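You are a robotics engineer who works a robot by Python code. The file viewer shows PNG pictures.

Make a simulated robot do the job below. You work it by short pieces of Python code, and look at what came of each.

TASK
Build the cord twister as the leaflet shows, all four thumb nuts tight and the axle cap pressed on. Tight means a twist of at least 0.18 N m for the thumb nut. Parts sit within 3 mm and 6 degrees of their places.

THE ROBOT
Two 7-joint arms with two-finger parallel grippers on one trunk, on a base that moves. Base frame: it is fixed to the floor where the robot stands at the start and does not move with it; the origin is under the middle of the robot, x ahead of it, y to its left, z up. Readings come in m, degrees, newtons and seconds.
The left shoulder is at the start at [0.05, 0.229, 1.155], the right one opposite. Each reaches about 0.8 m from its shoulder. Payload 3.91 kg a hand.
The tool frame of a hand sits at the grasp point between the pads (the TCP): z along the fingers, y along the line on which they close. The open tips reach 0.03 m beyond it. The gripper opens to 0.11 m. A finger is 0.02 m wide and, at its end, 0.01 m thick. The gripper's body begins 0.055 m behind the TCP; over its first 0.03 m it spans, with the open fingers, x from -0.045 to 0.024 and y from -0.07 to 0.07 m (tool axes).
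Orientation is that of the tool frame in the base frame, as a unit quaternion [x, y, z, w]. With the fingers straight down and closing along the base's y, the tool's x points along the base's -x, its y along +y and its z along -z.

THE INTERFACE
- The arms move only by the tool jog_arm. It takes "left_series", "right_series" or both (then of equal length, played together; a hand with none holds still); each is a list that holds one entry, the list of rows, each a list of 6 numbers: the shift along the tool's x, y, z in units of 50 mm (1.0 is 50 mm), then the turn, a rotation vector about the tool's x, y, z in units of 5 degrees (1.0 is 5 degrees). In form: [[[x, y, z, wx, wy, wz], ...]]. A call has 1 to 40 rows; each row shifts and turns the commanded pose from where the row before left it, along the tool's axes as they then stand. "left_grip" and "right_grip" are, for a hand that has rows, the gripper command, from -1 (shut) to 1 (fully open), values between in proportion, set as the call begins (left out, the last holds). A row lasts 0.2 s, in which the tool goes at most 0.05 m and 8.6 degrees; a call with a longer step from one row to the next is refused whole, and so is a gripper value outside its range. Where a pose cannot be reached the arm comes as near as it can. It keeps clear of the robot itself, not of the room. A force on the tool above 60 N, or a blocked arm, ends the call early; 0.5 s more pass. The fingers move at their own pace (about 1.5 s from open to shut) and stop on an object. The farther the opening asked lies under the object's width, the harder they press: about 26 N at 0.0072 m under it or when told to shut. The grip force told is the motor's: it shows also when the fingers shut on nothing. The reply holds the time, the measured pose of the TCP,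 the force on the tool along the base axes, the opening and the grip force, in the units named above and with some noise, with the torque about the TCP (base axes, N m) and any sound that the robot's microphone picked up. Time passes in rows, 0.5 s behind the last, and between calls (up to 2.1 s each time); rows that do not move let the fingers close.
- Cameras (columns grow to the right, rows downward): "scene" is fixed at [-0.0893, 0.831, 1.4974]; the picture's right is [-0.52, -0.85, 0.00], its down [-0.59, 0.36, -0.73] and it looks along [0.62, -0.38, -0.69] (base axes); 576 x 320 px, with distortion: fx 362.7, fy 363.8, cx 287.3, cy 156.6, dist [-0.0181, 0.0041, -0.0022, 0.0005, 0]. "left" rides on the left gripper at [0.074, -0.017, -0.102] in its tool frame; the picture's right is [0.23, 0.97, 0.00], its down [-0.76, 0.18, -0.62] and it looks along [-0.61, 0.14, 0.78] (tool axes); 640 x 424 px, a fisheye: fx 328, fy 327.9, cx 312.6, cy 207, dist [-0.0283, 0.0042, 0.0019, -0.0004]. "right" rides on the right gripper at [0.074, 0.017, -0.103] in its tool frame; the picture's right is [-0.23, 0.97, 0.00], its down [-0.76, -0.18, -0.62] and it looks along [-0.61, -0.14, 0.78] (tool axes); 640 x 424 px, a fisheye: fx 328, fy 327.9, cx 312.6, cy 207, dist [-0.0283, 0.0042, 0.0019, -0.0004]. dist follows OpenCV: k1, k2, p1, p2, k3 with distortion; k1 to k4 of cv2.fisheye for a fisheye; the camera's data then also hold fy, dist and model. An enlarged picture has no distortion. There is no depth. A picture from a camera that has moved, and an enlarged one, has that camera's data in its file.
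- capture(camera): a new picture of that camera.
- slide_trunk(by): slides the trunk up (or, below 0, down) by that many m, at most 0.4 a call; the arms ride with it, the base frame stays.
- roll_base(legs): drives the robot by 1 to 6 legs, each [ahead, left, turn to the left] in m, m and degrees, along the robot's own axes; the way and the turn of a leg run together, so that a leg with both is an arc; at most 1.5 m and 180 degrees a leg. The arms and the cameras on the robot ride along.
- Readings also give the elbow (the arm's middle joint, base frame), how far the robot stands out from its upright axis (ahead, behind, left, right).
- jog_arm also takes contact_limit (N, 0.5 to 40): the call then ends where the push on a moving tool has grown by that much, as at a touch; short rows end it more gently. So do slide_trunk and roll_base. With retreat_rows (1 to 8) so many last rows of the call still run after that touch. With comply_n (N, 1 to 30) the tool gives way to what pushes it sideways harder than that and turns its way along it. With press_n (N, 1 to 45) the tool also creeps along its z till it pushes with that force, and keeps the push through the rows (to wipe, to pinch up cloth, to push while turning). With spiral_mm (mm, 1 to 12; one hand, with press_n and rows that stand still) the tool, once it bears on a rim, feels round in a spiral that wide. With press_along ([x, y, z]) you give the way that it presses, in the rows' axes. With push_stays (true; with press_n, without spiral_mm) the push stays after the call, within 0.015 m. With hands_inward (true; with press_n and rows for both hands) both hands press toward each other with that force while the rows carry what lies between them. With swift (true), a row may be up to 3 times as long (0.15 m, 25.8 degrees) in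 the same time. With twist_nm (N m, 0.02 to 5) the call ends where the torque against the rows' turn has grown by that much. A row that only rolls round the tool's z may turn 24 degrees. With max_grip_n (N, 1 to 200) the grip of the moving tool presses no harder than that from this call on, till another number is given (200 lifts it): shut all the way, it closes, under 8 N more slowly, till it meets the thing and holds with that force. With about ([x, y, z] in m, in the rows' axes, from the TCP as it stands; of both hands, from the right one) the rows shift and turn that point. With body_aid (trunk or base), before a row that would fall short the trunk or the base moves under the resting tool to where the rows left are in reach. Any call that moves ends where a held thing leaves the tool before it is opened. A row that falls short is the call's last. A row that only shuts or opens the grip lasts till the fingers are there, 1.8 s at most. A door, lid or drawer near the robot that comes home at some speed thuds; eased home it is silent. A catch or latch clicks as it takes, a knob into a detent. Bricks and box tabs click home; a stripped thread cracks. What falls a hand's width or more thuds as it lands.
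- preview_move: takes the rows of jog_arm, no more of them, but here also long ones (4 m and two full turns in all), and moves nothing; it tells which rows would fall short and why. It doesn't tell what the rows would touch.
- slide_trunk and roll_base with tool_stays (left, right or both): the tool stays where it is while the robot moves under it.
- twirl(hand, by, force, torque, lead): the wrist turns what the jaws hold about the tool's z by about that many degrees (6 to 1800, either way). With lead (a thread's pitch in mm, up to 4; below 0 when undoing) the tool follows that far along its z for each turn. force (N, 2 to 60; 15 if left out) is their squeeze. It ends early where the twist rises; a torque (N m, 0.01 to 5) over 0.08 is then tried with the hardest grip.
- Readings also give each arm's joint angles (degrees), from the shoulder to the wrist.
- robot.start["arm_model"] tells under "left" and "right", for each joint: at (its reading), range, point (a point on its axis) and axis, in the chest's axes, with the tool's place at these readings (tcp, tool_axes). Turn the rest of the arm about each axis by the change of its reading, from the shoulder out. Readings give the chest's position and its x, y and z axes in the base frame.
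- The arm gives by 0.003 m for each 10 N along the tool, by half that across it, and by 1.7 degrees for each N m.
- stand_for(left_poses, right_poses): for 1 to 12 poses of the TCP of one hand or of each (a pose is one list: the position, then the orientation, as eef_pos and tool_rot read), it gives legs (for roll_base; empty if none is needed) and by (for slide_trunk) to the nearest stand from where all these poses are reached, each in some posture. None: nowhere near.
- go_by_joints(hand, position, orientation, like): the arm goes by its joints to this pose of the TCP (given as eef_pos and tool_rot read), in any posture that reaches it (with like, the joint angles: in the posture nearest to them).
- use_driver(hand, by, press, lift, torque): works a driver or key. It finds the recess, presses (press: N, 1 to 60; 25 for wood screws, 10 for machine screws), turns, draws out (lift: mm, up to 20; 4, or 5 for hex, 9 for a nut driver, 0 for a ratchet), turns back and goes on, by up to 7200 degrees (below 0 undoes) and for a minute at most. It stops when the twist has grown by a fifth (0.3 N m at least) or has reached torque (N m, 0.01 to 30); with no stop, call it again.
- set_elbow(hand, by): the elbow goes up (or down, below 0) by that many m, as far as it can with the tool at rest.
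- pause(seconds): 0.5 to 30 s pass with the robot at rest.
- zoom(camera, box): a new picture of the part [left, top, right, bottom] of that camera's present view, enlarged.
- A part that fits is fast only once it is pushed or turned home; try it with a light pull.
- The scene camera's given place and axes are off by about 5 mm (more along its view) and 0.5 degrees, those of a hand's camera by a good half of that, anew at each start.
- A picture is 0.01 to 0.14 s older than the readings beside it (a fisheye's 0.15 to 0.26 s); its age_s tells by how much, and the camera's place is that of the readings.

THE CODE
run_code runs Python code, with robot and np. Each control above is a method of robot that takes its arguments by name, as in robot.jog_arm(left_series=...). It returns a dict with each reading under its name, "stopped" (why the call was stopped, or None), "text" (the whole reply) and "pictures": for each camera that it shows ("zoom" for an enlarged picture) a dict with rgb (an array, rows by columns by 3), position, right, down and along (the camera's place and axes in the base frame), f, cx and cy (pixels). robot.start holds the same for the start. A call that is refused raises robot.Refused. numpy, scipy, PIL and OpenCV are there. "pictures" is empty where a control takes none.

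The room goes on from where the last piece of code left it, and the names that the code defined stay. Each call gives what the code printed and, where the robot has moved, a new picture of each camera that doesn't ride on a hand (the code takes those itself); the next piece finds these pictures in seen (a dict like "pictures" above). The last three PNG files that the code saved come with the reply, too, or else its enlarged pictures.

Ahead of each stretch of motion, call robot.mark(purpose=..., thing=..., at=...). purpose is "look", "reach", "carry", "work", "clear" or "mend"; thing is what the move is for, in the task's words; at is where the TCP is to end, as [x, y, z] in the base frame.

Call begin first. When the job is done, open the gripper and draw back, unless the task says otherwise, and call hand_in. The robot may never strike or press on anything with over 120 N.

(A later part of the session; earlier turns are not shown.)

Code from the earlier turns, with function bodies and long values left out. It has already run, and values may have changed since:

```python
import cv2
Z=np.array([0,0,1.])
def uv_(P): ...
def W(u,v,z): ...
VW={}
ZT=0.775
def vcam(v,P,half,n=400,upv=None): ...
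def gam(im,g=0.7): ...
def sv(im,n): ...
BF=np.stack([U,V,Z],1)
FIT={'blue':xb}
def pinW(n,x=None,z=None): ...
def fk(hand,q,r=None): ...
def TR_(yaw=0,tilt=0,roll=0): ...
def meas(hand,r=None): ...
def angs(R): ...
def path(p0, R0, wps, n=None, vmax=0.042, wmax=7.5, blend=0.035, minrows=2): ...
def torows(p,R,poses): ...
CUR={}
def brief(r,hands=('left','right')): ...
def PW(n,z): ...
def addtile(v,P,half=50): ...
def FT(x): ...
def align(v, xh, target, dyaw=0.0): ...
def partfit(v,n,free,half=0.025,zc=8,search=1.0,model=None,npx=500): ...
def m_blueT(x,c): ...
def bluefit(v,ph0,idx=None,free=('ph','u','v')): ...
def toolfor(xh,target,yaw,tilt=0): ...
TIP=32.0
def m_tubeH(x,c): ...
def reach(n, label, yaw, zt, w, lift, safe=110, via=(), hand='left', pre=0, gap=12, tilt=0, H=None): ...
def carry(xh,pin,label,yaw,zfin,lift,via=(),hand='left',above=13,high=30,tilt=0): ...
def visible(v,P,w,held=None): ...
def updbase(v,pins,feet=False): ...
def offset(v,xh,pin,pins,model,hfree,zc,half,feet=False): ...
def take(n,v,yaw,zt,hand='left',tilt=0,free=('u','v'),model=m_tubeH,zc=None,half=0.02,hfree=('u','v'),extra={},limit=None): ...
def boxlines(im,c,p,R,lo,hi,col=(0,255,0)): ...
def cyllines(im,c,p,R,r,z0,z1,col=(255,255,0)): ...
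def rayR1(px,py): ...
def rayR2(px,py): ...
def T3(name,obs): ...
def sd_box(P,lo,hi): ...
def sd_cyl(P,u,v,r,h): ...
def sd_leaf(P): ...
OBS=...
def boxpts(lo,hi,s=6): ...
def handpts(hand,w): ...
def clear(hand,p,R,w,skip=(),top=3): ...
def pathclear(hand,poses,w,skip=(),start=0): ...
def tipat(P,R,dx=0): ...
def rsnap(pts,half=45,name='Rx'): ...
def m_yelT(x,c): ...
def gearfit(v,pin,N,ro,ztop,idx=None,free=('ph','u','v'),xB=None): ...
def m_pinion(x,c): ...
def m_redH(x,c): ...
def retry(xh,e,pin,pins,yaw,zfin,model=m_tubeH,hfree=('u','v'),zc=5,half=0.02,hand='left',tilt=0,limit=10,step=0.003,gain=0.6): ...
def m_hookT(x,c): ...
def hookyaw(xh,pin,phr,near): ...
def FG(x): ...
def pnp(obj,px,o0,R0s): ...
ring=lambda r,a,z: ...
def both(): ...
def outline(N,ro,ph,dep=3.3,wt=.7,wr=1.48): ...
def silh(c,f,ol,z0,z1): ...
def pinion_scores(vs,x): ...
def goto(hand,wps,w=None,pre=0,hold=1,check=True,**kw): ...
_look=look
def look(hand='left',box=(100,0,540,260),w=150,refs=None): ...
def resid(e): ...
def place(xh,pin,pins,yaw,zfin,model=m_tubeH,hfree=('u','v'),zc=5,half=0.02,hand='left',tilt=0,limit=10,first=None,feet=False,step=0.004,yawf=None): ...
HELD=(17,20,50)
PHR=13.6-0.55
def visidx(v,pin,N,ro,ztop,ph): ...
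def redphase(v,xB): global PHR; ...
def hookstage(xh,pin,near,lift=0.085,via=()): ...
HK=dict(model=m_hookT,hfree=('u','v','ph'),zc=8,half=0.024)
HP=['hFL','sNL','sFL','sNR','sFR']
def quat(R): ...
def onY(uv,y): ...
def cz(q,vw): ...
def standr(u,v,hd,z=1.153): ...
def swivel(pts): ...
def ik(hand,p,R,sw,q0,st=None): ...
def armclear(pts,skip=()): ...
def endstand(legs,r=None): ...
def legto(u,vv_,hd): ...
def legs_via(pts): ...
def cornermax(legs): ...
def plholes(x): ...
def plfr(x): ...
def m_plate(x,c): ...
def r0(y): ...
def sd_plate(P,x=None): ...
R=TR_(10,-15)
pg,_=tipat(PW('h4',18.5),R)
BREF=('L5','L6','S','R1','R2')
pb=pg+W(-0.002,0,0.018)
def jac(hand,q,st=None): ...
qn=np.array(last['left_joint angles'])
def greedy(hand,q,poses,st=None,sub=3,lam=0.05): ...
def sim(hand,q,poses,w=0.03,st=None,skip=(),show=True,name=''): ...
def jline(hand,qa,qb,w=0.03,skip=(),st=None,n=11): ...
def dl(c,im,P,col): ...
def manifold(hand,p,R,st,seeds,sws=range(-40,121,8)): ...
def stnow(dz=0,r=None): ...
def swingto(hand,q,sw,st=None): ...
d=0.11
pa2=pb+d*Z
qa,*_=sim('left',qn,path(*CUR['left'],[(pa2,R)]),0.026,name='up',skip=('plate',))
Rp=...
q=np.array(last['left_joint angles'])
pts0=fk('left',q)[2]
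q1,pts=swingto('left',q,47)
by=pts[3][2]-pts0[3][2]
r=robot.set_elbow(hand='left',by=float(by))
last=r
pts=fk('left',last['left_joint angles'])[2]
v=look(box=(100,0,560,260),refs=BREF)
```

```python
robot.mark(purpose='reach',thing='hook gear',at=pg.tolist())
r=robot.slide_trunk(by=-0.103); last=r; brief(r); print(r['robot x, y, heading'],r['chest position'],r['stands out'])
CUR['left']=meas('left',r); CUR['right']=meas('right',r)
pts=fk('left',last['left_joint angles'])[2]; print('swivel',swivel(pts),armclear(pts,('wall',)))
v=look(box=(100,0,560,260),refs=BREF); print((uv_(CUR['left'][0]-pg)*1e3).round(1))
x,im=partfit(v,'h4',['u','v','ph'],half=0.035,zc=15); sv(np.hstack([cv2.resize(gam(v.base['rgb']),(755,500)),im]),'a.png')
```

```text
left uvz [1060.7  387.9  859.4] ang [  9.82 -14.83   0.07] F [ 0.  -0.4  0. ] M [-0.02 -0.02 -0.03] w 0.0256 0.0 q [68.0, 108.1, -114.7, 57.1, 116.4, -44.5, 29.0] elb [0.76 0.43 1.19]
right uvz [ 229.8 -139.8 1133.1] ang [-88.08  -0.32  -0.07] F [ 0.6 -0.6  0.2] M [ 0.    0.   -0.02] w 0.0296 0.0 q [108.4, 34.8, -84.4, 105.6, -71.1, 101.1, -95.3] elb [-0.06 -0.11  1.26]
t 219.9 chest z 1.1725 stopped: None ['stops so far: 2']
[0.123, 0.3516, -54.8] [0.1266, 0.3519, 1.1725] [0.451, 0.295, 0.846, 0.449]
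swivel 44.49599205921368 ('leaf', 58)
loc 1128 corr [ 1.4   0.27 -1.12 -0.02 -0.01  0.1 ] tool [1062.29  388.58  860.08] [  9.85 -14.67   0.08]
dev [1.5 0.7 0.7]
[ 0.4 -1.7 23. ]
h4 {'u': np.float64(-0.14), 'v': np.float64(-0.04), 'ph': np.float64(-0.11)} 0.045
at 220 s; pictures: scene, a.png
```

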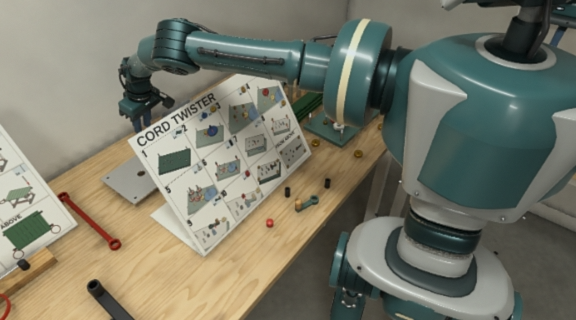

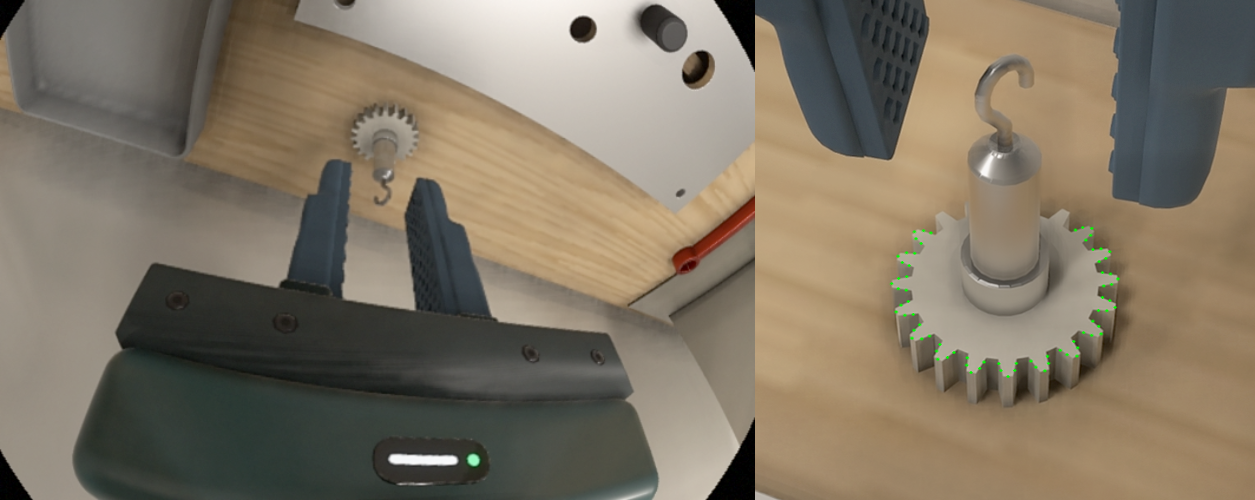

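```python
def look(hand='left',box=(100,0,540,260),w=150,refs=None):
    if refs is None:
        b=uv_(CUR[hand][0]); refs=BREF if b[0]>0.86 and b[1]>0.2 else ('L0','L1','R1','R2','L5')
    return _look(hand,box,w,refs)
DEV=np.zeros(3)
sim('left',np.array(last['left_joint angles']),path(*CUR['left'],[(pg,R)],vmax=0.015),0.026)
v,xh,im=take('h4',v,10,18.5,tilt=-15,free=('u','v','ph'),model=m_hookT,zc=8,half=0.024,hfree=('u','v','ph'),extra={'_cmin':0.1})
pts=fk('left',last['left_joint angles'])[2]; print('swivel',swivel(pts),armclear(pts,('wall',)))
sv(np.hstack([cv2.resize(gam(v.base['rgb']),(680,450)),im]),'a.png')
```

```text
rows 4 end q [  71.  106. -122.   55.  121.  -41.   27.] sw 49 margin J3 25 @3 arm ((48, 'leaf'), 3) hand ((31.6, 'plate'), 3) maxstep 3.0
h4 {'u': np.float64(-0.13), 'v': np.float64(-0.04), 'ph': np.float64(-0.11)} 0.045
F [0.5, 0.0, 0.3] None
left uvz [1059.5  391.1  837. ] ang [  9.94 -15.12   0.22] F [-0.9  0.   0.5] M [-0.01  0.    0.02] w 0.0086 26.1 q [70.3, 105.7, -121.7, 55.5, 120.1, -40.6, 27.9] elb [0.76 0.42 1.18]
t 221.8 chest z 1.1725 stopped: None ["left joints allow a turn about the tool's z of: [200.0, -150.0]", 'stops so far: 2']
loc 863 corr [ 0.24 -0.27 -0.61  0.04  0.02  0.03] tool [1060.38  390.25  836.3 ] [  9.73 -15.11   0.29]
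dev [-1.4  0.  -0.8]
expected in hand [ -3.36  -0.48 -49.43]
{'u': -3.34, 'v': 0.1, 'r': 4.7, 't': 7.95, 'ro': 16.32, 'ph': -3.75, 'z0': -49.43, 'ta': -0.23, 'tb': 15.11, '_cmin': 0.1, '_hand': 1.0, '_rms': 0.03}
swivel 49.04728290805039 ('leaf', 48)
at 222 s; pictures: scene, a.png
```

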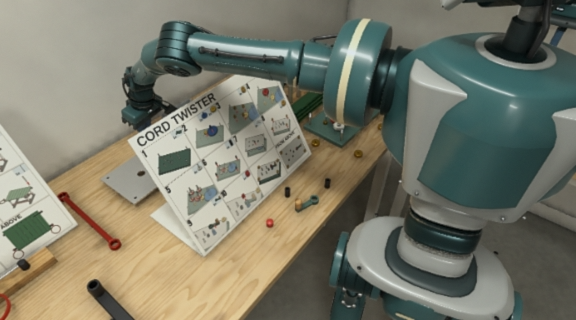

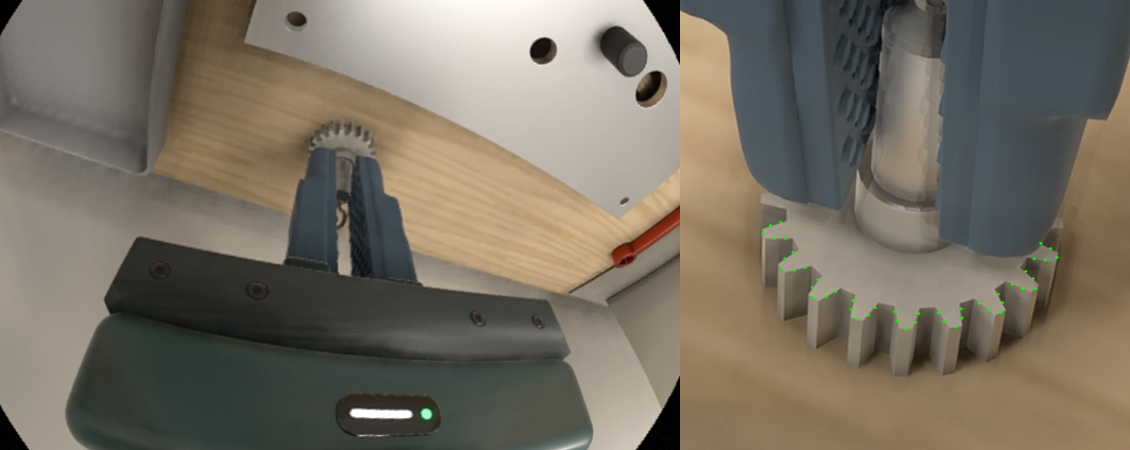

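```python
TL=-15.1; yaw=hookyaw(xh,'hFL',PHR,-28); print(yaw); xh4=dict(xh)
pf,Rp=toolfor(xh,pinW('hFL')+0.013*Z,yaw,TL)
robot.mark(purpose='carry',thing='hook gear',at=toolfor(xh,pinW('hFL',z=28),yaw,TL)[0].tolist())
r=robot.slide_trunk(by=0.103); last=r; brief(r,('left',)); CUR['left']=meas('left',r); CUR['right']=meas('right',r)
via=[(W(0.96,0.27,ZT+0.25),TR_(5,TL)),(W(0.84,0.03,ZT+0.26),Rp),(W(0.70,0.02,ZT+0.22),Rp)]
wps=via+[(pf+0.035*Z,Rp),(pf,Rp)]; po=path(*CUR['left'],wps,blend=0.05)
qe,mg,ac,hc=sim('left',last['left_joint angles'],po,0.01,skip=('hFL','red','yel','baseplate'))
print(min((min(f((p@BF-[0,0,ZT])[None]*1e3-[0,0,50])[0] for k,f in OBS.items() if k not in('hFL','red','yel','baseplate')),i) for i,(p,_) in enumerate(po)))
assert mg>12 and ac>35 and hc>15
r=goto('left',wps,blend=0.05)
pts=fk('left',last['left_joint angles'])[2]; print('swivel',swivel(pts),armclear(pts,('wall',)))
v=look(); xB,xh,e,im=offset(v,xh,'hFL',HP,m_hookT,('u','v','ph'),8,0.024); im2=redphase(v,xB)
yaw=hookyaw(xh,'hFL',PHR,angs(CUR['left'][1])[0]); print('yaw',yaw)
sv(np.hstack([cv2.resize(gam(v.base['rgb']),(680,450)),im2]),'b.png'); sv(im,'a.png')
```

```text
-35.28449934646517
left uvz [1060.6  389.   939.2] ang [  9.68 -15.12   0.25] F [ 0.9 -0.5  0.2] M [-0.01 -0.04  0.  ] w 0.0086 26.0 q [72.3, 105.4, -123.3, 54.9, 119.7, -40.7, 27.8] elb [0.76 0.42 1.29]
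t 223.6 chest z 1.2768 stopped: None ['stops so far: 2']
 rows 20 end q [ 42.  73. -78. 121.  43. -71. 100.] sw 7 margin J4 17 @16 arm ((71, 'leaf'), 19) hand ((35.7, 'sFL'), 19) maxstep 10.0
(np.float64(39.65040127837862), 19)
left err mm [-1.4  1.1  0.6]
left uvz [660.5  24.8 898. ] ang [-35.17 -15.06  -0.23] F [-0.5 -0.4 -1.1] M [ 0.    0.03 -0.02] w 0.0086 26.1 q [41.0, 73.3, -76.9, 121.9, 43.3, -70.8, 99.8] elb [0.78 0.28 1.2 ]
t 228.0 chest z 1.277 stopped: None ["left joints allow a turn about the tool's z of: [280.0, -70.0]", 'stops so far: 2']
swivel 6.758940232914788 ('leaf', 71)
loc 243 corr [-0.41  1.12  0.6   0.02  0.05  0.16] tool [660.24  24.83 898.74] [-35.22 -15.03  -0.13]
dev [-1.7  1.1  1.3]
['sFL'] base {'u': np.float64(0.08), 'v': np.float64(0.04)} 0.024
in hand {'u': -3.46, 'v': 0.13, 'ph': -3.82} bottom-pin [-1.95  1.14 14.29]
red ph 13.09 was 13.07 n 26 off -0.07 -0.29 0.028
yaw -35.241361355743294
at 228 s; pictures: scene, b.png, a.png
```

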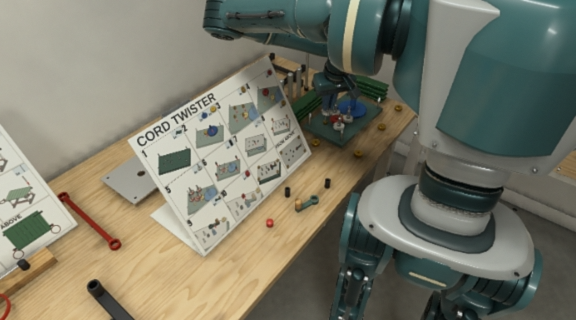

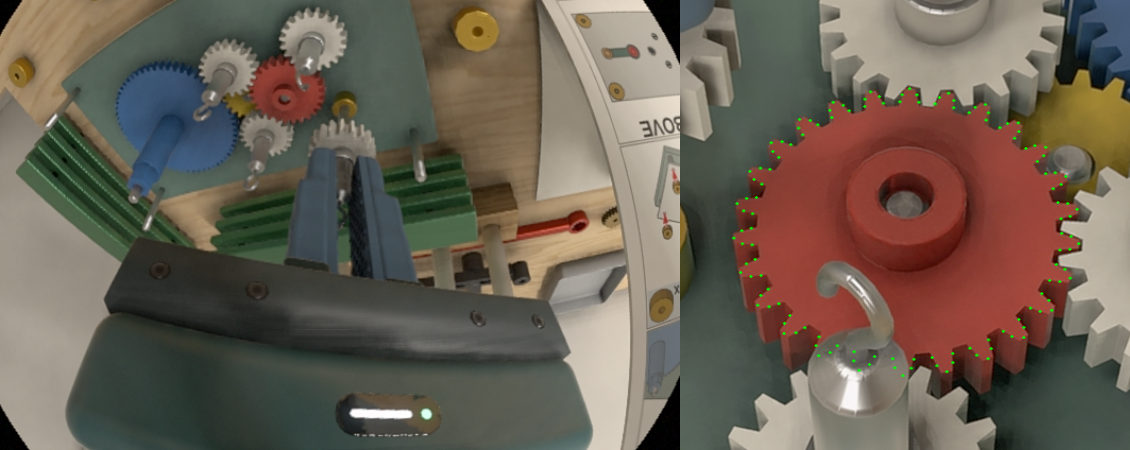

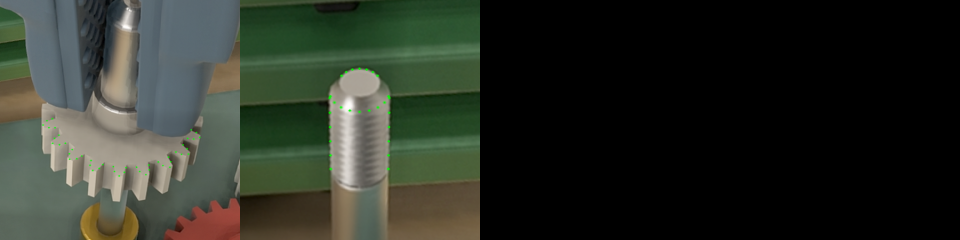

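```python
v,xh,e=place(xh,'hFL',HP,yaw,27,tilt=TL,step=0.003,limit=8,first=(xB,e),**HK)
```

```text
loc 244 corr [ 0.06  1.02 -0.13 -0.    0.01  0.18] tool [662.74  23.48 887.95] [-35.15 -14.99  -0.15]
dev [ 1.6 -0.8  0.5]
['sFL'] base {'u': np.float64(0.07), 'v': np.float64(-0.1)} 0.022
in hand {'u': -3.45, 'v': 0.1, 'ph': -3.83} bottom-pin [ 0.51 -0.09  3.49]
left err mm [-0.8  0.9 22.2]
left uvz [661.6  24.3 885.5] ang [-35.26 -15.34   0.4 ] F [-0.5 -0.1  0.4] M [ 0.05 -0.02  0.03] w 0.0086 25.7 q [39.9, 72.1, -77.2, 119.8, 42.0, -70.0, 99.7] elb [0.78 0.28 1.19]
t 230.1 chest z 1.2769 stopped: stopped in row 4 (left hand): the force on the tool changed by as much as was asked; the commanded pose now lies on the row's line, as far along as the tool got ["left joints allow a turn about the tool's z of: [280.0, -80.0]", 'stops so far: 2', "stopped in row 4 (left hand): the force on the tool changed by as much as was asked; the commanded pose now lies on the row's line, as far along as the tool got"]
loc 222 corr [-1.31  0.43 -1.21  0.06  0.09  0.05] tool [663.15  23.97 884.48] [-35.33 -15.14   0.4 ]
dev [ 1.6 -0.4 -1. ]
['sFL'] base {'u': np.float64(0.13), 'v': np.float64(-0.06)} 0.021
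in hand {'u': -3.47, 'v': 0.09, 'ph': -3.97} bottom-pin [1.21 0.66 0.04]
bottom above bench 48.16
at 230 s; pictures: scene, a.png
```

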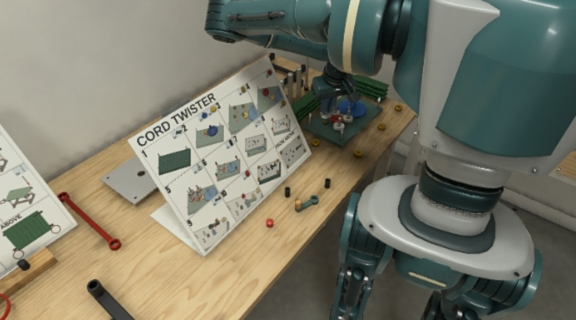

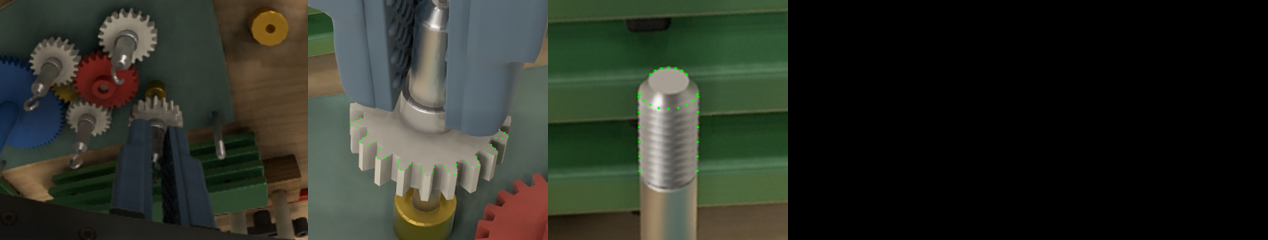

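```python
v,xh,e=retry(xh,e,'hFL',HP,yaw,27,tilt=TL,limit=8,gain=0.6,**HK)
```

```text
left err mm [0.4 0.5 1.2]
left uvz [662.9  24.  864.5] ang [-35.19 -15.16  -0.1 ] F [ 0.9 -0.6  1.2] M [ 0.04 -0.05  0.01] w 0.0086 25.6 q [38.0, 70.3, -77.9, 117.0, 39.8, -67.5, 100.4] elb [0.78 0.27 1.18]
t 232.2 chest z 1.2771 stopped: None ["left joints allow a turn about the tool's z of: [290.0, -150.0]", 'stops so far: 2']
loc 190 corr [ 0.25  1.23  0.46 -0.    0.08  0.09] tool [661.89  23.5  866.06] [-35.19 -15.01  -0.17]
dev [-0.5 -0.1  2.7]
['sFL'] base {'u': np.float64(0.4), 'v': np.float64(-0.09)} 0.014
in hand {'u': -3.46, 'v': 0.1, 'ph': -3.88} bottom-pin [ -0.66  -0.1  -18.4 ]
bottom above bench 29.71
at 232 s; pictures: scene, a.png
```

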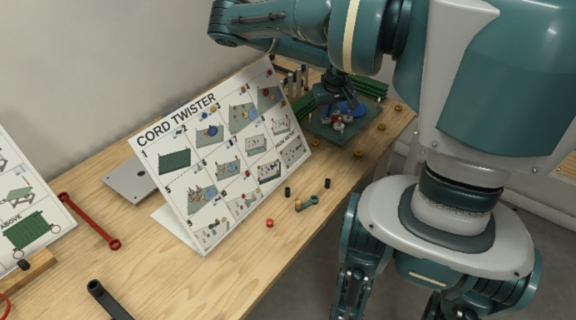

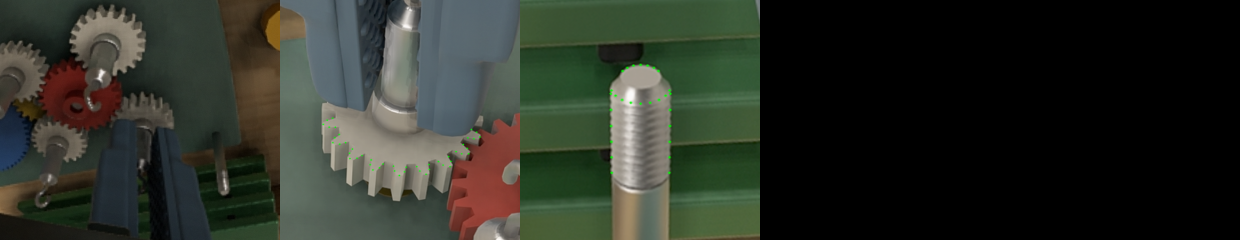

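```python
qn=np.array(last['left_joint angles']); p0,R0_=CUR['left']
for n,(u_,v_) in dict(hFL=(669.9,18.2),hFR=(666.7,-30.6),hNL=(621.1,21.4),hNR=(617.9,-27.4)).items(): OBS[n]=(lambda P,u_=u_,v_=v_: np.minimum(sd_cyl(P,u_,v_,6.5,79),sd_cyl(P,u_,v_,16.5,36)))
OBS['crank']=lambda P: np.minimum(sd_cyl(P,547.3,333.1,9,45),sd_cyl(P,531.8,286.1,12,12))
def pv(hand,po,start=None):
    rows=torows(*CUR[hand],po); t=robot.preview_move(**{hand+'_series':[rows]})['text']; return t[:230]
for n in ('sl1','sl2'):
  for yw in (-90,-60,-30,0,30):
    Rr=TR_(yw); g=PW(n,10+TIP)
    po=path(p0,R0_,[(p0+0.09*Z,R0_),(W(0.60,0.10,ZT+0.17),Rr),(g+0.09*Z,Rr),(g,Rr)])
    sim('left',qn,po[3:],0.03,name=f'{n} {yw}',skip=('baseplate',)); print('    ',pv('left',po))
for n,yw,tl in (('sl4',0,0),('sl4',-20,-10),('sl3',-40,-8),('sl3',-40,-15)):
    Rr=TR_(yw,tl); g=tipat(PW(n,12),Rr)[0]
    po=path(p0,R0_,[(p0+0.2*Z,R0_),(g+0.22*Z,Rr),(g,Rr)]); sim('left',qn,po[3:],0.03,name=f'{n} {yw} {tl}',skip=('baseplate',)); print('    ',pv('left',po))
```

```text
sl1 -90 rows 16 end q [  26.   89. -116.  132.   -0.  -43.   77.] sw 91 margin J4 -6 @10 arm ((80, 'leaf'), 15) hand ((13.5, 'crank'), 14) maxstep 14.0
     left hand would fall short: row 12, 13, 14, 15, 16 (row 12: joint 4 at its end (1 is at the shoulder); short by 0.007 m and 0.0 degrees; another posture of the arm reaches the last pose; with body_aid the robot looks for a place f
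sl1 -60 rows 13 end q [  24.   89. -115.  132.   -0.  -43.  107.] sw 91 margin J4 -6 @7 arm ((80, 'leaf'), 12) hand ((13.8, 'leaf'), 12) maxstep 14.0
     left hand would fall short: row 9, 10, 11, 12 (row 9: joint 4 at its end (1 is at the shoulder); short by 0.021 m and 0.0 degrees; another posture of the arm reaches the last pose; with body_aid the robot looks for a place from wh
sl1 -30 rows 11 end q [  22.   89. -113.  132.   -0.  -43.  137.] sw 91 margin J4 -6 @5 arm ((80, 'leaf'), 10) hand ((18.6, 'leaf'), 10) maxstep 15.0
     left hand would fall short: row 7, 8, 9, 10 (row 7: joint 4 at its end (1 is at the shoulder); short by 0.009 m and 0.0 degrees; another posture of the arm reaches the last pose; with body_aid the robot looks for a place from whic
sl1 0 rows 14 end q [  21.   89. -111.  132.   -0.  -43.  167.] sw 91 margin J4 -6 @8 arm ((80, 'leaf'), 13) hand ((28.9, 'leaf'), 13) maxstep 15.0
     left hand would fall short: row 10, 11, 12, 13 (row 10: joint 4 at its end (1 is at the shoulder); short by 0.016 m and 0.0 degrees; another posture of the arm reaches the last pose; with body_aid the robot looks for a place from 
sl1 30 rows 18 end q [  19.   89. -109.  132.   -0.  -43.  197.] sw 90 margin J7 -25 @17 arm ((80, 'leaf'), 17) hand ((16.6, 'crank'), 16) maxstep 15.0
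     left hand would fall short: row 14, 15, 16, 17 (row 14: joint 4 at its end (1 is at the shoulder); short by 0.02 m and 0.0 degrees; another posture of the arm reaches the last pose; with body_aid the robot looks for a place from w
sl2 -90 rows 15 end q [ 21.  73. -97. 135.  17. -63.  71.] sw 28 margin J4 -7 @10 arm ((55, 'leaf'), 14) hand ((41.4, 'crank'), 14) maxstep 12.0
     left hand would fall short: row 13, 14 (row 13: joint 4 at its end (1 is at the shoulder); short by 0.04 m and 0.0 degrees; another posture of the arm reaches the last pose; with body_aid the robot looks for a place from which the
sl2 -60 rows 11 end q [ 20.  73. -95. 135.  17. -63. 101.] sw 27 margin J4 -7 @6 arm ((54, 'leaf'), 10) hand ((31.6, 'crank'), 10) maxstep 13.0
     left hand would fall short: row 9, 10 (row 9: joint 4 at its end (1 is at the shoulder); short by 0.037 m and 0.0 degrees; another posture of the arm reaches the last pose; with body_aid the robot looks for a place from which the 
sl2 -30 rows 10 end q [ 18.  73. -94. 135.  17. -63. 130.] sw 27 margin J4 -7 @5 arm ((54, 'leaf'), 9) hand ((22.8, 'crank'), 9) maxstep 14.0
     left hand would fall short: row 8, 9 (row 8: joint 4 at its end (1 is at the shoulder); short by 0.042 m and 0.0 degrees; another posture of the arm reaches the last pose; with body_aid the robot looks for a place from which the r
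sl2 0 rows 12 end q [ 17.  73. -92. 135.  17. -63. 160.] sw 27 margin J4 -7 @7 arm ((54, 'leaf'), 11) hand ((24.4, 'crank'), 11) maxstep 13.0
     left hand would fall short: row 10, 11, 12 (row 10: joint 4 at its end (1 is at the shoulder); short by 0.03 m and 0.0 degrees; another posture of the arm reaches the last pose; with body_aid the robot looks for a place from which
sl2 30 rows 16 end q [ 15.  73. -90. 135.  17. -63. 189.] sw 26 margin J7 -17 @15 arm ((53, 'leaf'), 15) hand ((22.7, 'crank'), 15) maxstep 12.0
     left hand would fall short: row 14, 15 (row 14: joint 4, 7 at its end (1 is at the shoulder); short by 0.035 m and 0.0 degrees; another posture of the arm reaches the last pose; with body_aid the robot looks for a place from which
sl4 0 0 rows 16 end q [ 58.  34. -62.  18.  73. -68.  57.] sw -13 margin J4 -14 @14 arm ((11, 'thin'), 15) hand ((17.9, 'frame'), 15) maxstep 29.0
     left hand would fall short: row 18, 19 (row 18: the arm is stretched; short by 0.011 m and 0.0 degrees; the last pose is in reach with the trunk moved by -0.05 m; with body_aid the robot looks for a place from which the rows are i
sl4 -20 -10 rows 16 end q [ 53.  40. -65.  35.  66. -61.  52.] sw -8 margin J4 11 @2 arm ((-2, 'thin'), 15) hand ((-1.5, 'thin'), 14) maxstep 15.0
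     every row is in reach
sl3 -40 -8 rows 16 end q [ 56.  48. -66.  55.  72. -67.  44.] sw -8 margin J4 -1 @13 arm ((32, 'leaf'), 14) hand ((-1.4, 'slatB'), 15) maxstep 85.0
     left hand would fall short: row 18, 19 (row 18: the arm is stretched; short by 0.018 m and 0.0 degrees; the last pose is in reach with the trunk moved by -0.05 m; with body_aid the robot looks for a place from which the rows are i
sl3 -40 -15 rows 16 end q [ 58.  28. -65.  23.  62. -55.  33.] sw -14 margin J4 11 @1 arm ((35, 'thin'), 15) hand ((-5.1, 'slatB'), 15) maxstep 16.0
     every row is in reach
at 232 s; pictures: scene
```

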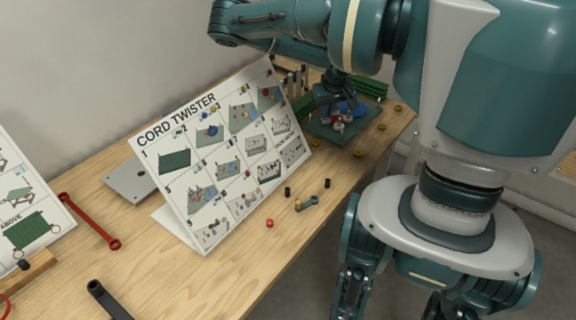

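```python
OBS['sl1']=lambda P: sd_cyl(P,597.9,311,7.4,26); OBS['sl2']=lambda P: sd_cyl(P,532.1,224.2,7.4,26)
for n in ('n1','n2','n3','n4'): OBS[n]=(lambda P,x=FIT[n]: sd_cyl(P,x['u'],x['v'],12.8,14))
for n,yws in (('sl2',(-90,-70,-50,-30)),('sl1',(-90,-50,-30,-10))):
  for yw in yws:
    Rr=TR_(yw); g=PW(n,11+TIP)
    po=path(p0,R0_,[(p0+0.055*Z,R0_),(W(0.63,0.06,ZT+0.13),TR_((yw-35)/2,-5)),(g+W(0.0,-0.05,0.035),Rr),(g+0.025*Z,Rr),(g,Rr)],blend=0.02)
    sim('left',qn,po[3:],0.03,name=f'{n} {yw}',skip=('baseplate','hFL',n)); print('    ',pv('left',po))
```

```text
sl2 -90 rows 10 end q [ 21.  73. -97. 136.  17. -63.  71.] sw 28 margin J4 4 @7 arm ((55, 'leaf'), 9) hand ((19.4, 'hNL'), 0) maxstep 14.0
     every row is in reach
sl2 -70 rows 9 end q [ 20.  73. -95. 136.  17. -63.  90.] sw 27 margin J4 4 @6 arm ((55, 'leaf'), 8) hand ((19.1, 'hNL'), 0) maxstep 12.0
     every row is in reach
sl2 -50 rows 8 end q [ 18.  73. -93. 136.  17. -63. 110.] sw 27 margin J4 4 @5 arm ((54, 'leaf'), 7) hand ((19.9, 'hNL'), 0) maxstep 14.0
     every row is in reach
sl2 -30 rows 8 end q [ 16.  73. -91. 136.  17. -63. 129.] sw 26 margin J4 4 @5 arm ((54, 'leaf'), 7) hand ((19.4, 'hNL'), 0) maxstep 15.0
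     every row is in reach
sl1 -90 rows 11 end q [  16.   89. -106.  132.   -0.  -43.   77.] sw 90 margin J4 5 @7 arm ((81, 'leaf'), 10) hand ((13.5, 'crank'), 9) maxstep 14.0
     every row is in reach
sl1 -50 rows 9 end q [  14.   89. -104.  132.   -0.  -43.  117.] sw 90 margin J4 5 @4 arm ((81, 'leaf'), 8) hand ((15.2, 'leaf'), 8) maxstep 15.0
     every row is in reach
sl1 -30 rows 9 end q [  12.   89. -103.  132.   -0.  -43.  137.] sw 90 margin J4 5 @4 arm ((81, 'leaf'), 8) hand ((19.1, 'leaf'), 8) maxstep 15.0
     every row is in reach
sl1 -10 rows 10 end q [  11.   89. -101.  132.   -0.  -43.  157.] sw 90 margin J4 5 @5 arm ((81, 'leaf'), 9) hand ((19.1, 'hNL'), 0) maxstep 13.0
     every row is in reach
at 232 s; pictures: scene
```

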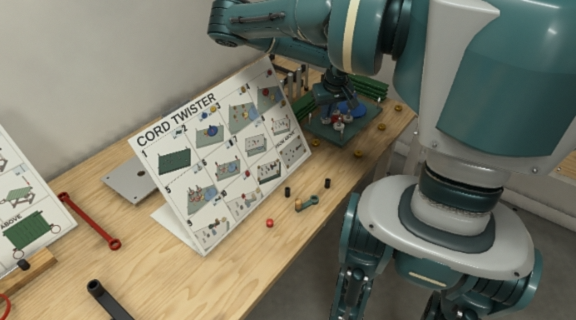

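```python
def go(hand,wps,w=None,pre=0,hold=1,skip=(),wcl=None,mmin=3,amin=20,hmin=6,from_=0,**kw):
    po=path(*CUR[hand],wps,**kw); q=last[hand+'_joint angles']
    qe,mg,ac,hc=sim(hand,q,po,wcl or w or last[hand+'_gripper_width'].__round__(3),skip=skip,name='sim')
    assert mg>=mmin and ac>=amin and hc>=hmin,'too tight'
    r=goto(hand,wps,w=w,pre=pre,hold=hold,**kw)
    pts=fk(hand,last[hand+'_joint angles'])[2]; print('q-pred',(np.array(last[hand+'_joint angles'])-qe).round(0),'arm',armclear(pts,('wall',))); return r
Rr=TR_(-50); g=PW('sl2',11+TIP)
robot.mark(purpose='reach',thing='black sleeve',at=g.tolist())
r=go('left',[(p0+0.058*Z,R0_),(W(0.63,0.06,ZT+0.135),TR_(-42,-5)),(g+W(0.01,-0.04,0.042),Rr),(g+0.022*Z,Rr)],w=0.030,pre=2,skip=('baseplate','hFL','red','yel'),blend=0.02,hmin=2)
v=look(); x,im=partfit(v,'sl2',['u','v'],half=0.025,zc=13); sv(np.hstack([cv2.resize(gam(v.base['rgb']),(755,500)),im]),'a.png')
```

```text
sim rows 10 end q [ 19.  76. -93. 140.  18. -65. 110.] sw 26 margin J4 4 @7 arm ((59, 'leaf'), 0) hand ((10.3, 'sl2'), 9) maxstep 9.0
left err mm [-2.4 -0.3 -3. ]
left uvz [529.7 223.9 849.7] ang [-49.91  -0.33   0.08] F [-0.4 -0.   1.1] M [-0.04  0.01 -0.03] w 0.0294 0.0 q [18.6, 75.4, -92.9, 139.7, 17.1, -65.2, 110.3] elb [0.77 0.32 1.18]
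t 235.3 chest z 1.2772 stopped: None ["left joints allow a turn about the tool's z of: [300.0, -30.0]", 'stops so far: 2']
q-pred [-0. -1. -0. -0. -1. -0.  1.] arm ('leaf', 64)
loc 363 corr [-1.74  0.7  -1.14 -0.01  0.12  0.12] tool [530.71 224.29 849.47] [-49.87  -0.34  -0.05]
dev [-1.4  0.1 -3.2]
sl2 {'u': np.float64(-0.02), 'v': np.float64(-0.2)} 0.075
at 235 s; pictures: scene, a.png
```

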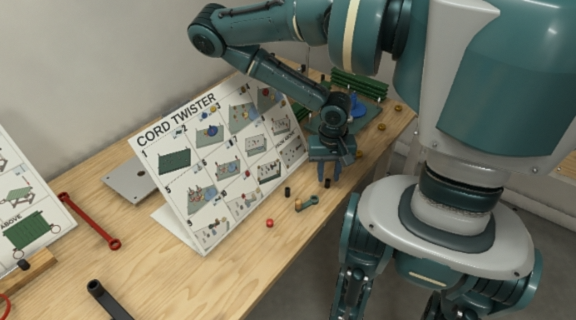

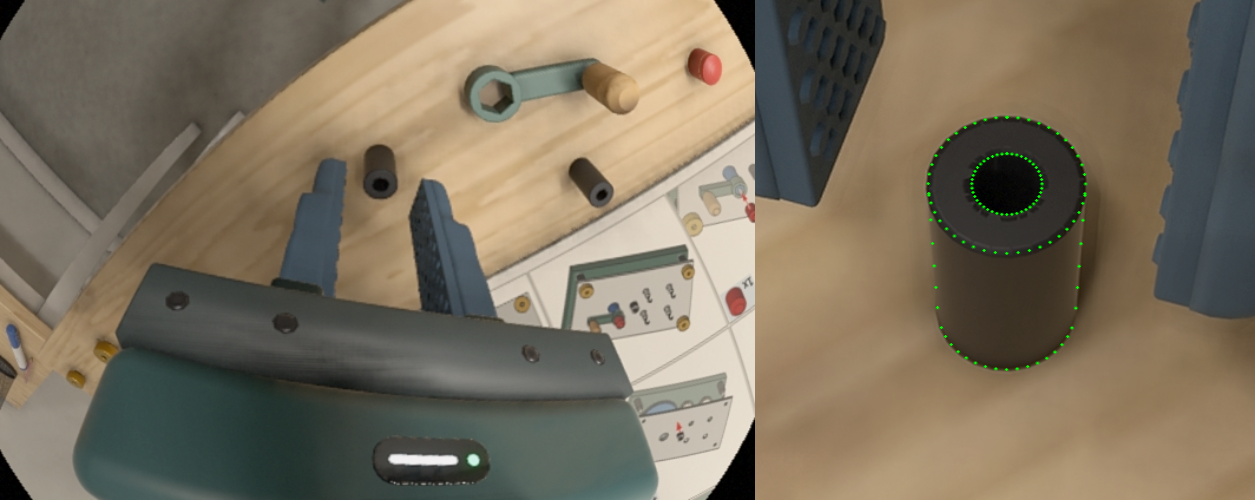

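```python
v.name='L7'; VW['L7']=v
for P in (PW('crank',10),W(0.547,0.333,ZT+0.025),PW('cap',6)): addtile(v,P,45)
HP_={'left':None,'right':None}
def clear(hand,p,R,w,skip=(),top=3):
    H=handpts(hand,w)
    if HP_[hand] is not None: H=np.vstack([H,HP_[hand]])
    P=(H@R.T+p*1e3)@BF-[0,0,ZT*1e3]; d={k:float(f(P).min()) for k,f in OBS.items() if k not in skip}
    return [(k,round(d[k],1)) for k in sorted(d,key=d.get)[:top]]
def holdcyl(hand,xh,r,H):
    f=FT(xh); a=np.linspace(0,2*np.pi,16); P=np.vstack([np.stack([rr*np.cos(a),rr*np.sin(a),z+0*a],-1) for rr,z in ((r,0),(r/2,0),(r,H/2),(r,H))]); HP_[hand]=f.w(P)@TR_(0)*1e3
print(HELD)
v,xh,im=take('sl2',v,-50,11,zc=13,half=0.025); del OBS['sl2']; holdcyl('left',xh,7.4,26); print(HP_['left'][:2])
sv(np.hstack([cv2.resize(gam(v.base['rgb']),(680,450)),im]),'a.png')
```

```text
(17, 20, 50)
sl2 {'u': np.float64(-0.02), 'v': np.float64(-0.2)} 0.075
F [0.0, 0.7, 0.1] None
left uvz [531.1 223.1 829. ] ang [-50.49   0.25   0.05] F [ 0.7 -0.1 -1. ] M [-0.    0.02 -0.01] w 0.0135 25.8 q [18.0, 73.2, -93.0, 135.5, 17.2, -63.1, 109.2] elb [0.77 0.32 1.17]
t 237.2 chest z 1.2772 stopped: None ["left joints allow a turn about the tool's z of: [300.0, -70.0]", 'stops so far: 2']
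loc 305 corr [ 0.67  0.79 -1.41  0.04 -0.    0.08] tool [532.46 224.07 829.23] [-50.44   0.2   -0.02]
dev [ 1.2  0.  -0.3]
expected in hand [ -0.01  -0.28 -41.52]
{'u': -0.13, 'v': 0.26, 'r': 7.35, 'H': 26.0, 'rh': 3.28, 'z0': -41.52, 'ta': 0.0, 'tb': 0.0, '_hand': 1.0, '_rms': 0.07}
[[-7.2703  0.2559 41.5234]
 [-6.6305  3.2658 41.5234]]
at 237 s; pictures: scene, a.png
```

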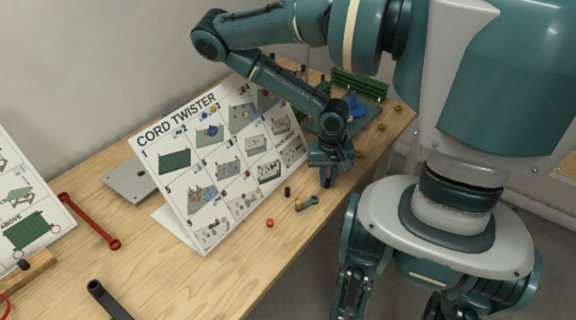

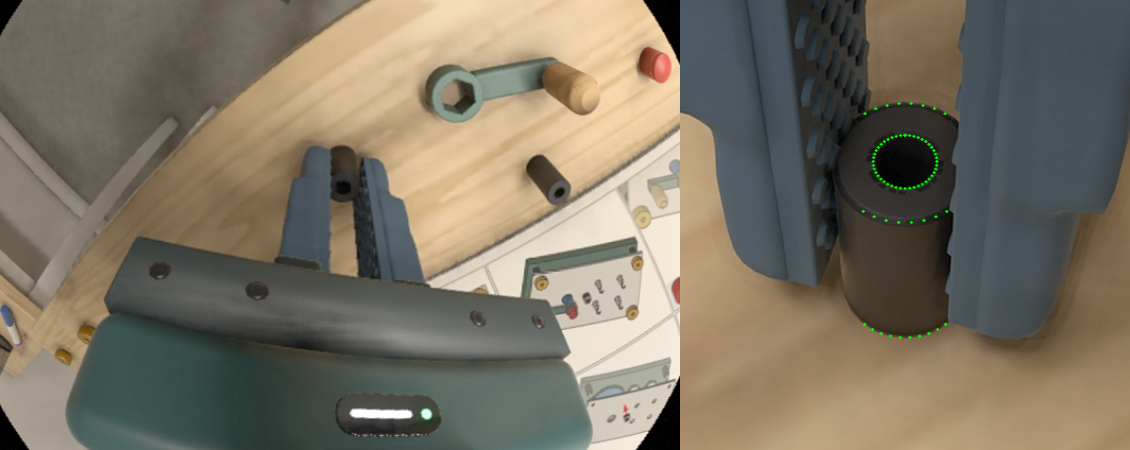

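```python
HELD=(8,15,43)
def carry2(xh,pin,label,yaw,zfin,via,hand='left',above=12,high=22,tilt=0,skip=(),**kw):
    robot.mark(purpose='carry',thing=label,at=toolfor(xh,pinW(pin,z=zfin),yaw,tilt)[0].tolist())
    wps=list(via)+[toolfor(xh,pinW(pin)+(above+high)*1e-3*Z,yaw,tilt),toolfor(xh,pinW(pin)+above*1e-3*Z,yaw,tilt)]
    return go(hand,wps,skip=(pin,)+tuple(skip),blend=0.025,**kw)
p0,R0_=CUR['left']; yaw=-50
r=carry2(xh,'sFL','black sleeve',yaw,18,[(p0+0.018*Z,R0_),(W(0.575,0.14,ZT+0.092),TR_(yaw)),(W(0.64,0.075,ZT+0.135),TR_(yaw))])
SK=dict(model=m_tubeH,hfree=('u','v'),zc=13,half=0.025); SP=['sFL','sNL','sFR','sNR']
v=look(); xB,xh,e,im=offset(v,xh,'sFL',SP,m_tubeH,('u','v'),13,0.025)
sv(np.hstack([cv2.resize(gam(v.base['rgb']),(680,450)),gam(vcam(v,pinW('red',z=40),0.055,450)['rgb'])]),'b.png'); sv(im,'a.png')
```

```text
sim rows 10 end q [ 43.  81. -75. 113.  70. -64.  62.] sw 14 margin J4 5 @1 arm ((54, 'leaf'), 9) hand ((23.7, 'slatA'), 9) maxstep 10.0
left err mm [ 0.2 -0.3  0.6]
left uvz [705.8  51.  902.9] ang [-50.02  -0.25   0.42] F [-0.4  0.1 -0.7] M [ 0.01 -0.02  0.  ] w 0.0135 26.3 q [40.4, 81.0, -72.3, 113.1, 69.2, -64.7, 62.6] elb [0.79 0.3  1.23]
t 239.6 chest z 1.2772 stopped: None ["left joints allow a turn about the tool's z of: [230.0, -110.0]", 'stops so far: 2']
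q-pred [-3. -0.  3.  0. -1. -1.  0.] arm ('leaf', 56)
loc 276 corr [ 0.63  1.01  1.91  0.08 -0.02  0.  ] tool [706.83  51.41 904.62] [-49.96  -0.2    0.46]
dev [1.2 0.  2.3]
no pins seen
in hand {'u': -0.16, 'v': 0.21} bottom-pin [ 1.47  0.14 14.28]
at 240 s; pictures: scene, b.png, a.png
```

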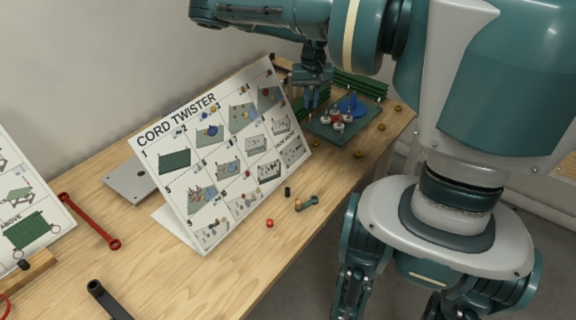

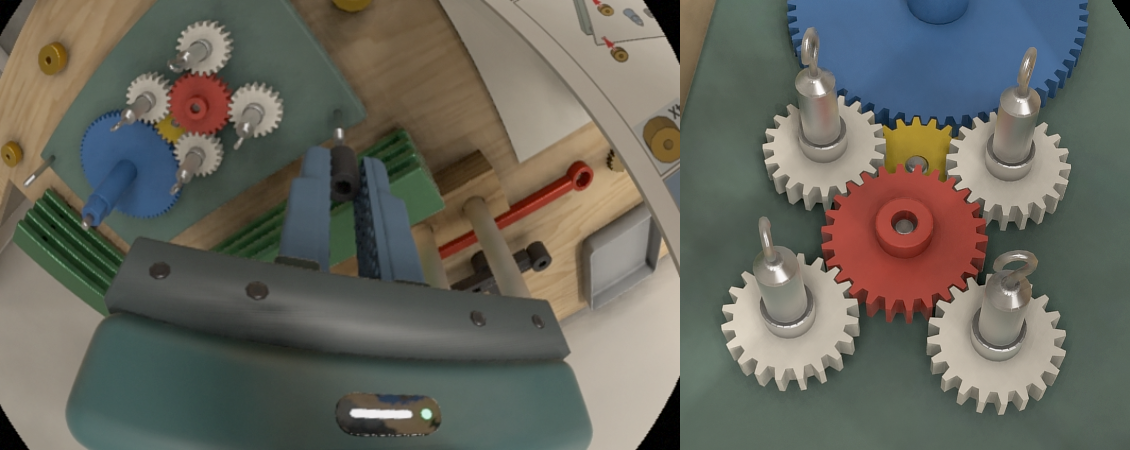

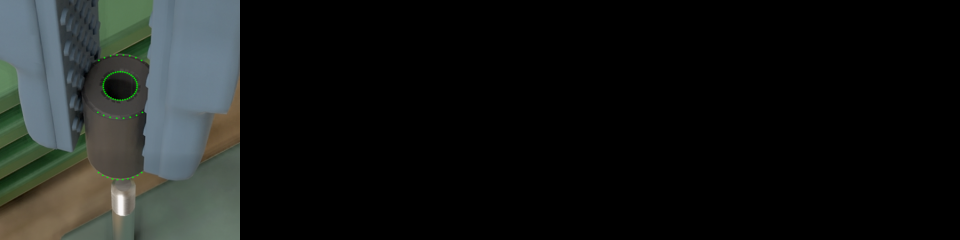

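```python
v.name='L8'; VW['L8']=v
for n in ('hFL','hFR','hNL','hNR'): addtile(v,pinW(n,z=55),40)
addtile(v,pinW('blue',z=70),40)
v,xh,e=place(xh,'sFL',SP,yaw,17,step=0.004,limit=8,first=(xB,e),**SK)
```

```text
loc 189 corr [ 0.95  1.23  1.04  0.07 -0.05  0.08] tool [706.61  51.94 892.18] [-49.97  -0.18  -0.  ]
dev [ 0.1  0.5 -1.2]
no pins seen
in hand {'u': -0.16, 'v': 0.21} bottom-pin [0.99 0.46 1.84]
left err mm [-1.6 -0.1  1.7]
left uvz [704.6  51.5 847.9] ang [-49.88   0.25   0.06] F [-0.  -0.3  5.6] M [0.01 0.01 0.01] w 0.0135 25.8 q [39.0, 75.3, -78.1, 105.1, 66.0, -57.8, 62.3] elb [0.78 0.28 1.21]
t 243.3 chest z 1.2777 stopped: None ["left joints allow a turn about the tool's z of: [230.0, -110.0]", 'stops so far: 2']
loc 103 corr [-0.06  1.98 -0.5   0.05  0.12  0.09] tool [706.52  51.75 847.65] [-49.91   0.34   0.01]
dev [0.3 0.1 1.4]
no pins seen
in hand {'u': 0.13, 'v': 0.18} bottom-pin [  0.83   0.33 -42.68]
bottom above bench 18.43
at 243 s; pictures: scene, a.png
```

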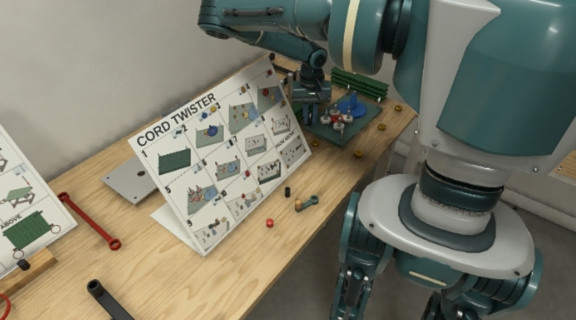

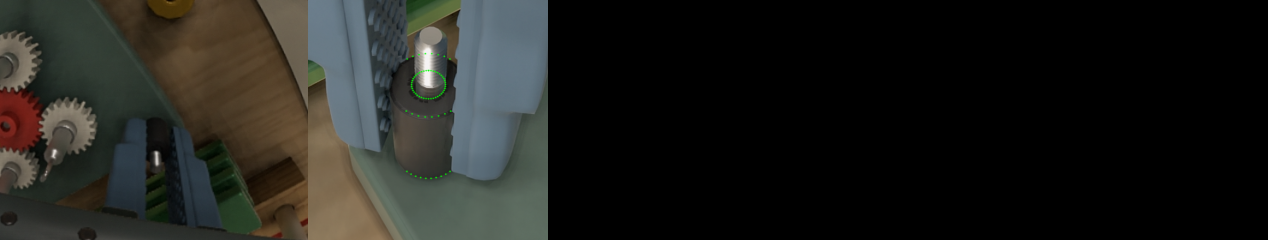

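```python
HP_['left']=None
def sleeveobs(pin):
    b=uv_(pinW(pin))*1e3; OBS[pin]=lambda P: np.minimum(sd_cyl(P,b[0],b[1],3,61),sd_cyl(P,b[0],b[1],7.4,44))
sleeveobs('sFL'); p0,R0_=CUR['left']; Rr=TR_(-20); g=PW('sl1',11+TIP)
robot.mark(purpose='reach',thing='black sleeve',at=g.tolist())
r=go('left',[(p0+0.05*Z,R0_),(W(0.635,0.09,ZT+0.115),TR_(-40)),(W(0.575,0.17,ZT+0.078),TR_(-28)),(g+W(-0.008,-0.04,0.03),Rr),(g+0.024*Z,Rr)],w=0.030,pre=2,skip=('baseplate',),blend=0.025,hmin=3,mmin=2.5)
v=look(); x,im=partfit(v,'sl1',['u','v'],half=0.025,zc=13); sv(np.hstack([cv2.resize(gam(v.base['rgb']),(755,500)),im]),'a.png')
```

```text
sim rows 12 end q [  11.   94. -100.  137.    0.  -43.  146.] sw 89 margin J4 5 @8 arm ((27, 'leaf'), 0) hand ((2.7, 'slatA'), 0) maxstep 13.0
Traceback (most recent call last):
  File "code145", line 6, in <module>
    r=go('left',[(p0+0.05*Z,R0_),(W(0.635,0.09,ZT+0.115),TR_(-40)),(W(0.575,0.17,ZT+0.078),TR_(-28)),(g+W(-0.008,-0.04,0.03),Rr),(g+0.024*Z,Rr)],w=0.030,pre=2,skip=('baseplate',),blend=0.025,hmin=3,mmin=2.5)
  File "code141", line 4, in go
    assert mg>=mmin and ac>=amin and hc>=hmin,'too tight'
           ^^^^^^^^^^^^^^^^^^^^^^^^^^^^^^^^^^
AssertionError: too tight
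at 243 s; pictures: none, as the robot has not moved
```

```python
print(clear('left',p0,R0_,0.025,('baseplate','sFL')))
r=go('left',[(p0+0.05*Z,R0_),(W(0.635,0.09,ZT+0.115),TR_(-40)),(W(0.575,0.17,ZT+0.078),TR_(-28)),(g+W(-0.008,-0.04,0.03),Rr),(g+0.024*Z,Rr)],w=0.025,pre=2,skip=('baseplate',),blend=0.025,hmin=3,mmin=2.5)
v=look(); x,im=partfit(v,'sl1',['u','v'],half=0.025,zc=13); sv(np.hstack([cv2.resize(gam(v.base['rgb']),(755,500)),im]),'a.png')
```

```text
[('slatA', 4.6), ('hFL', 10.2), ('leaf', 38.8)]
sim rows 12 end q [  11.   94. -100.  137.    0.  -43.  146.] sw 89 margin J4 5 @8 arm ((27, 'leaf'), 0) hand ((4.4, 'sFL'), 0) maxstep 13.0
left err mm [-2.6 -1.  -1.8]
left uvz [595.3 310.  852.9] ang [-19.82   0.23  -0.11] F [-1.4  0.7  0.1] M [ 0.03 -0.    0.02] w 0.0246 0.0 q [6.3, 92.8, -96.4, 136.6, -0.2, -43.5, 146.7] elb [0.79 0.36 1.27]
t 247.2 chest z 1.2775 stopped: None ["left joints allow a turn about the tool's z of: [320.0, -20.0]", 'stops so far: 2']
q-pred [-4. -1.  4. -0. -1. -0.  1.] arm ('leaf', 96)
loc 627 corr [-0.53 -0.07 -0.06 -0.06  0.02  0.09] tool [595.79 309.48 851.95] [-19.88   0.23  -0.28]
dev [-2.1 -1.5 -2.8]
sl1 {'u': np.float64(0.02), 'v': np.float64(-0.06)} 0.077
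at 247 s; pictures: scene, a.png
```

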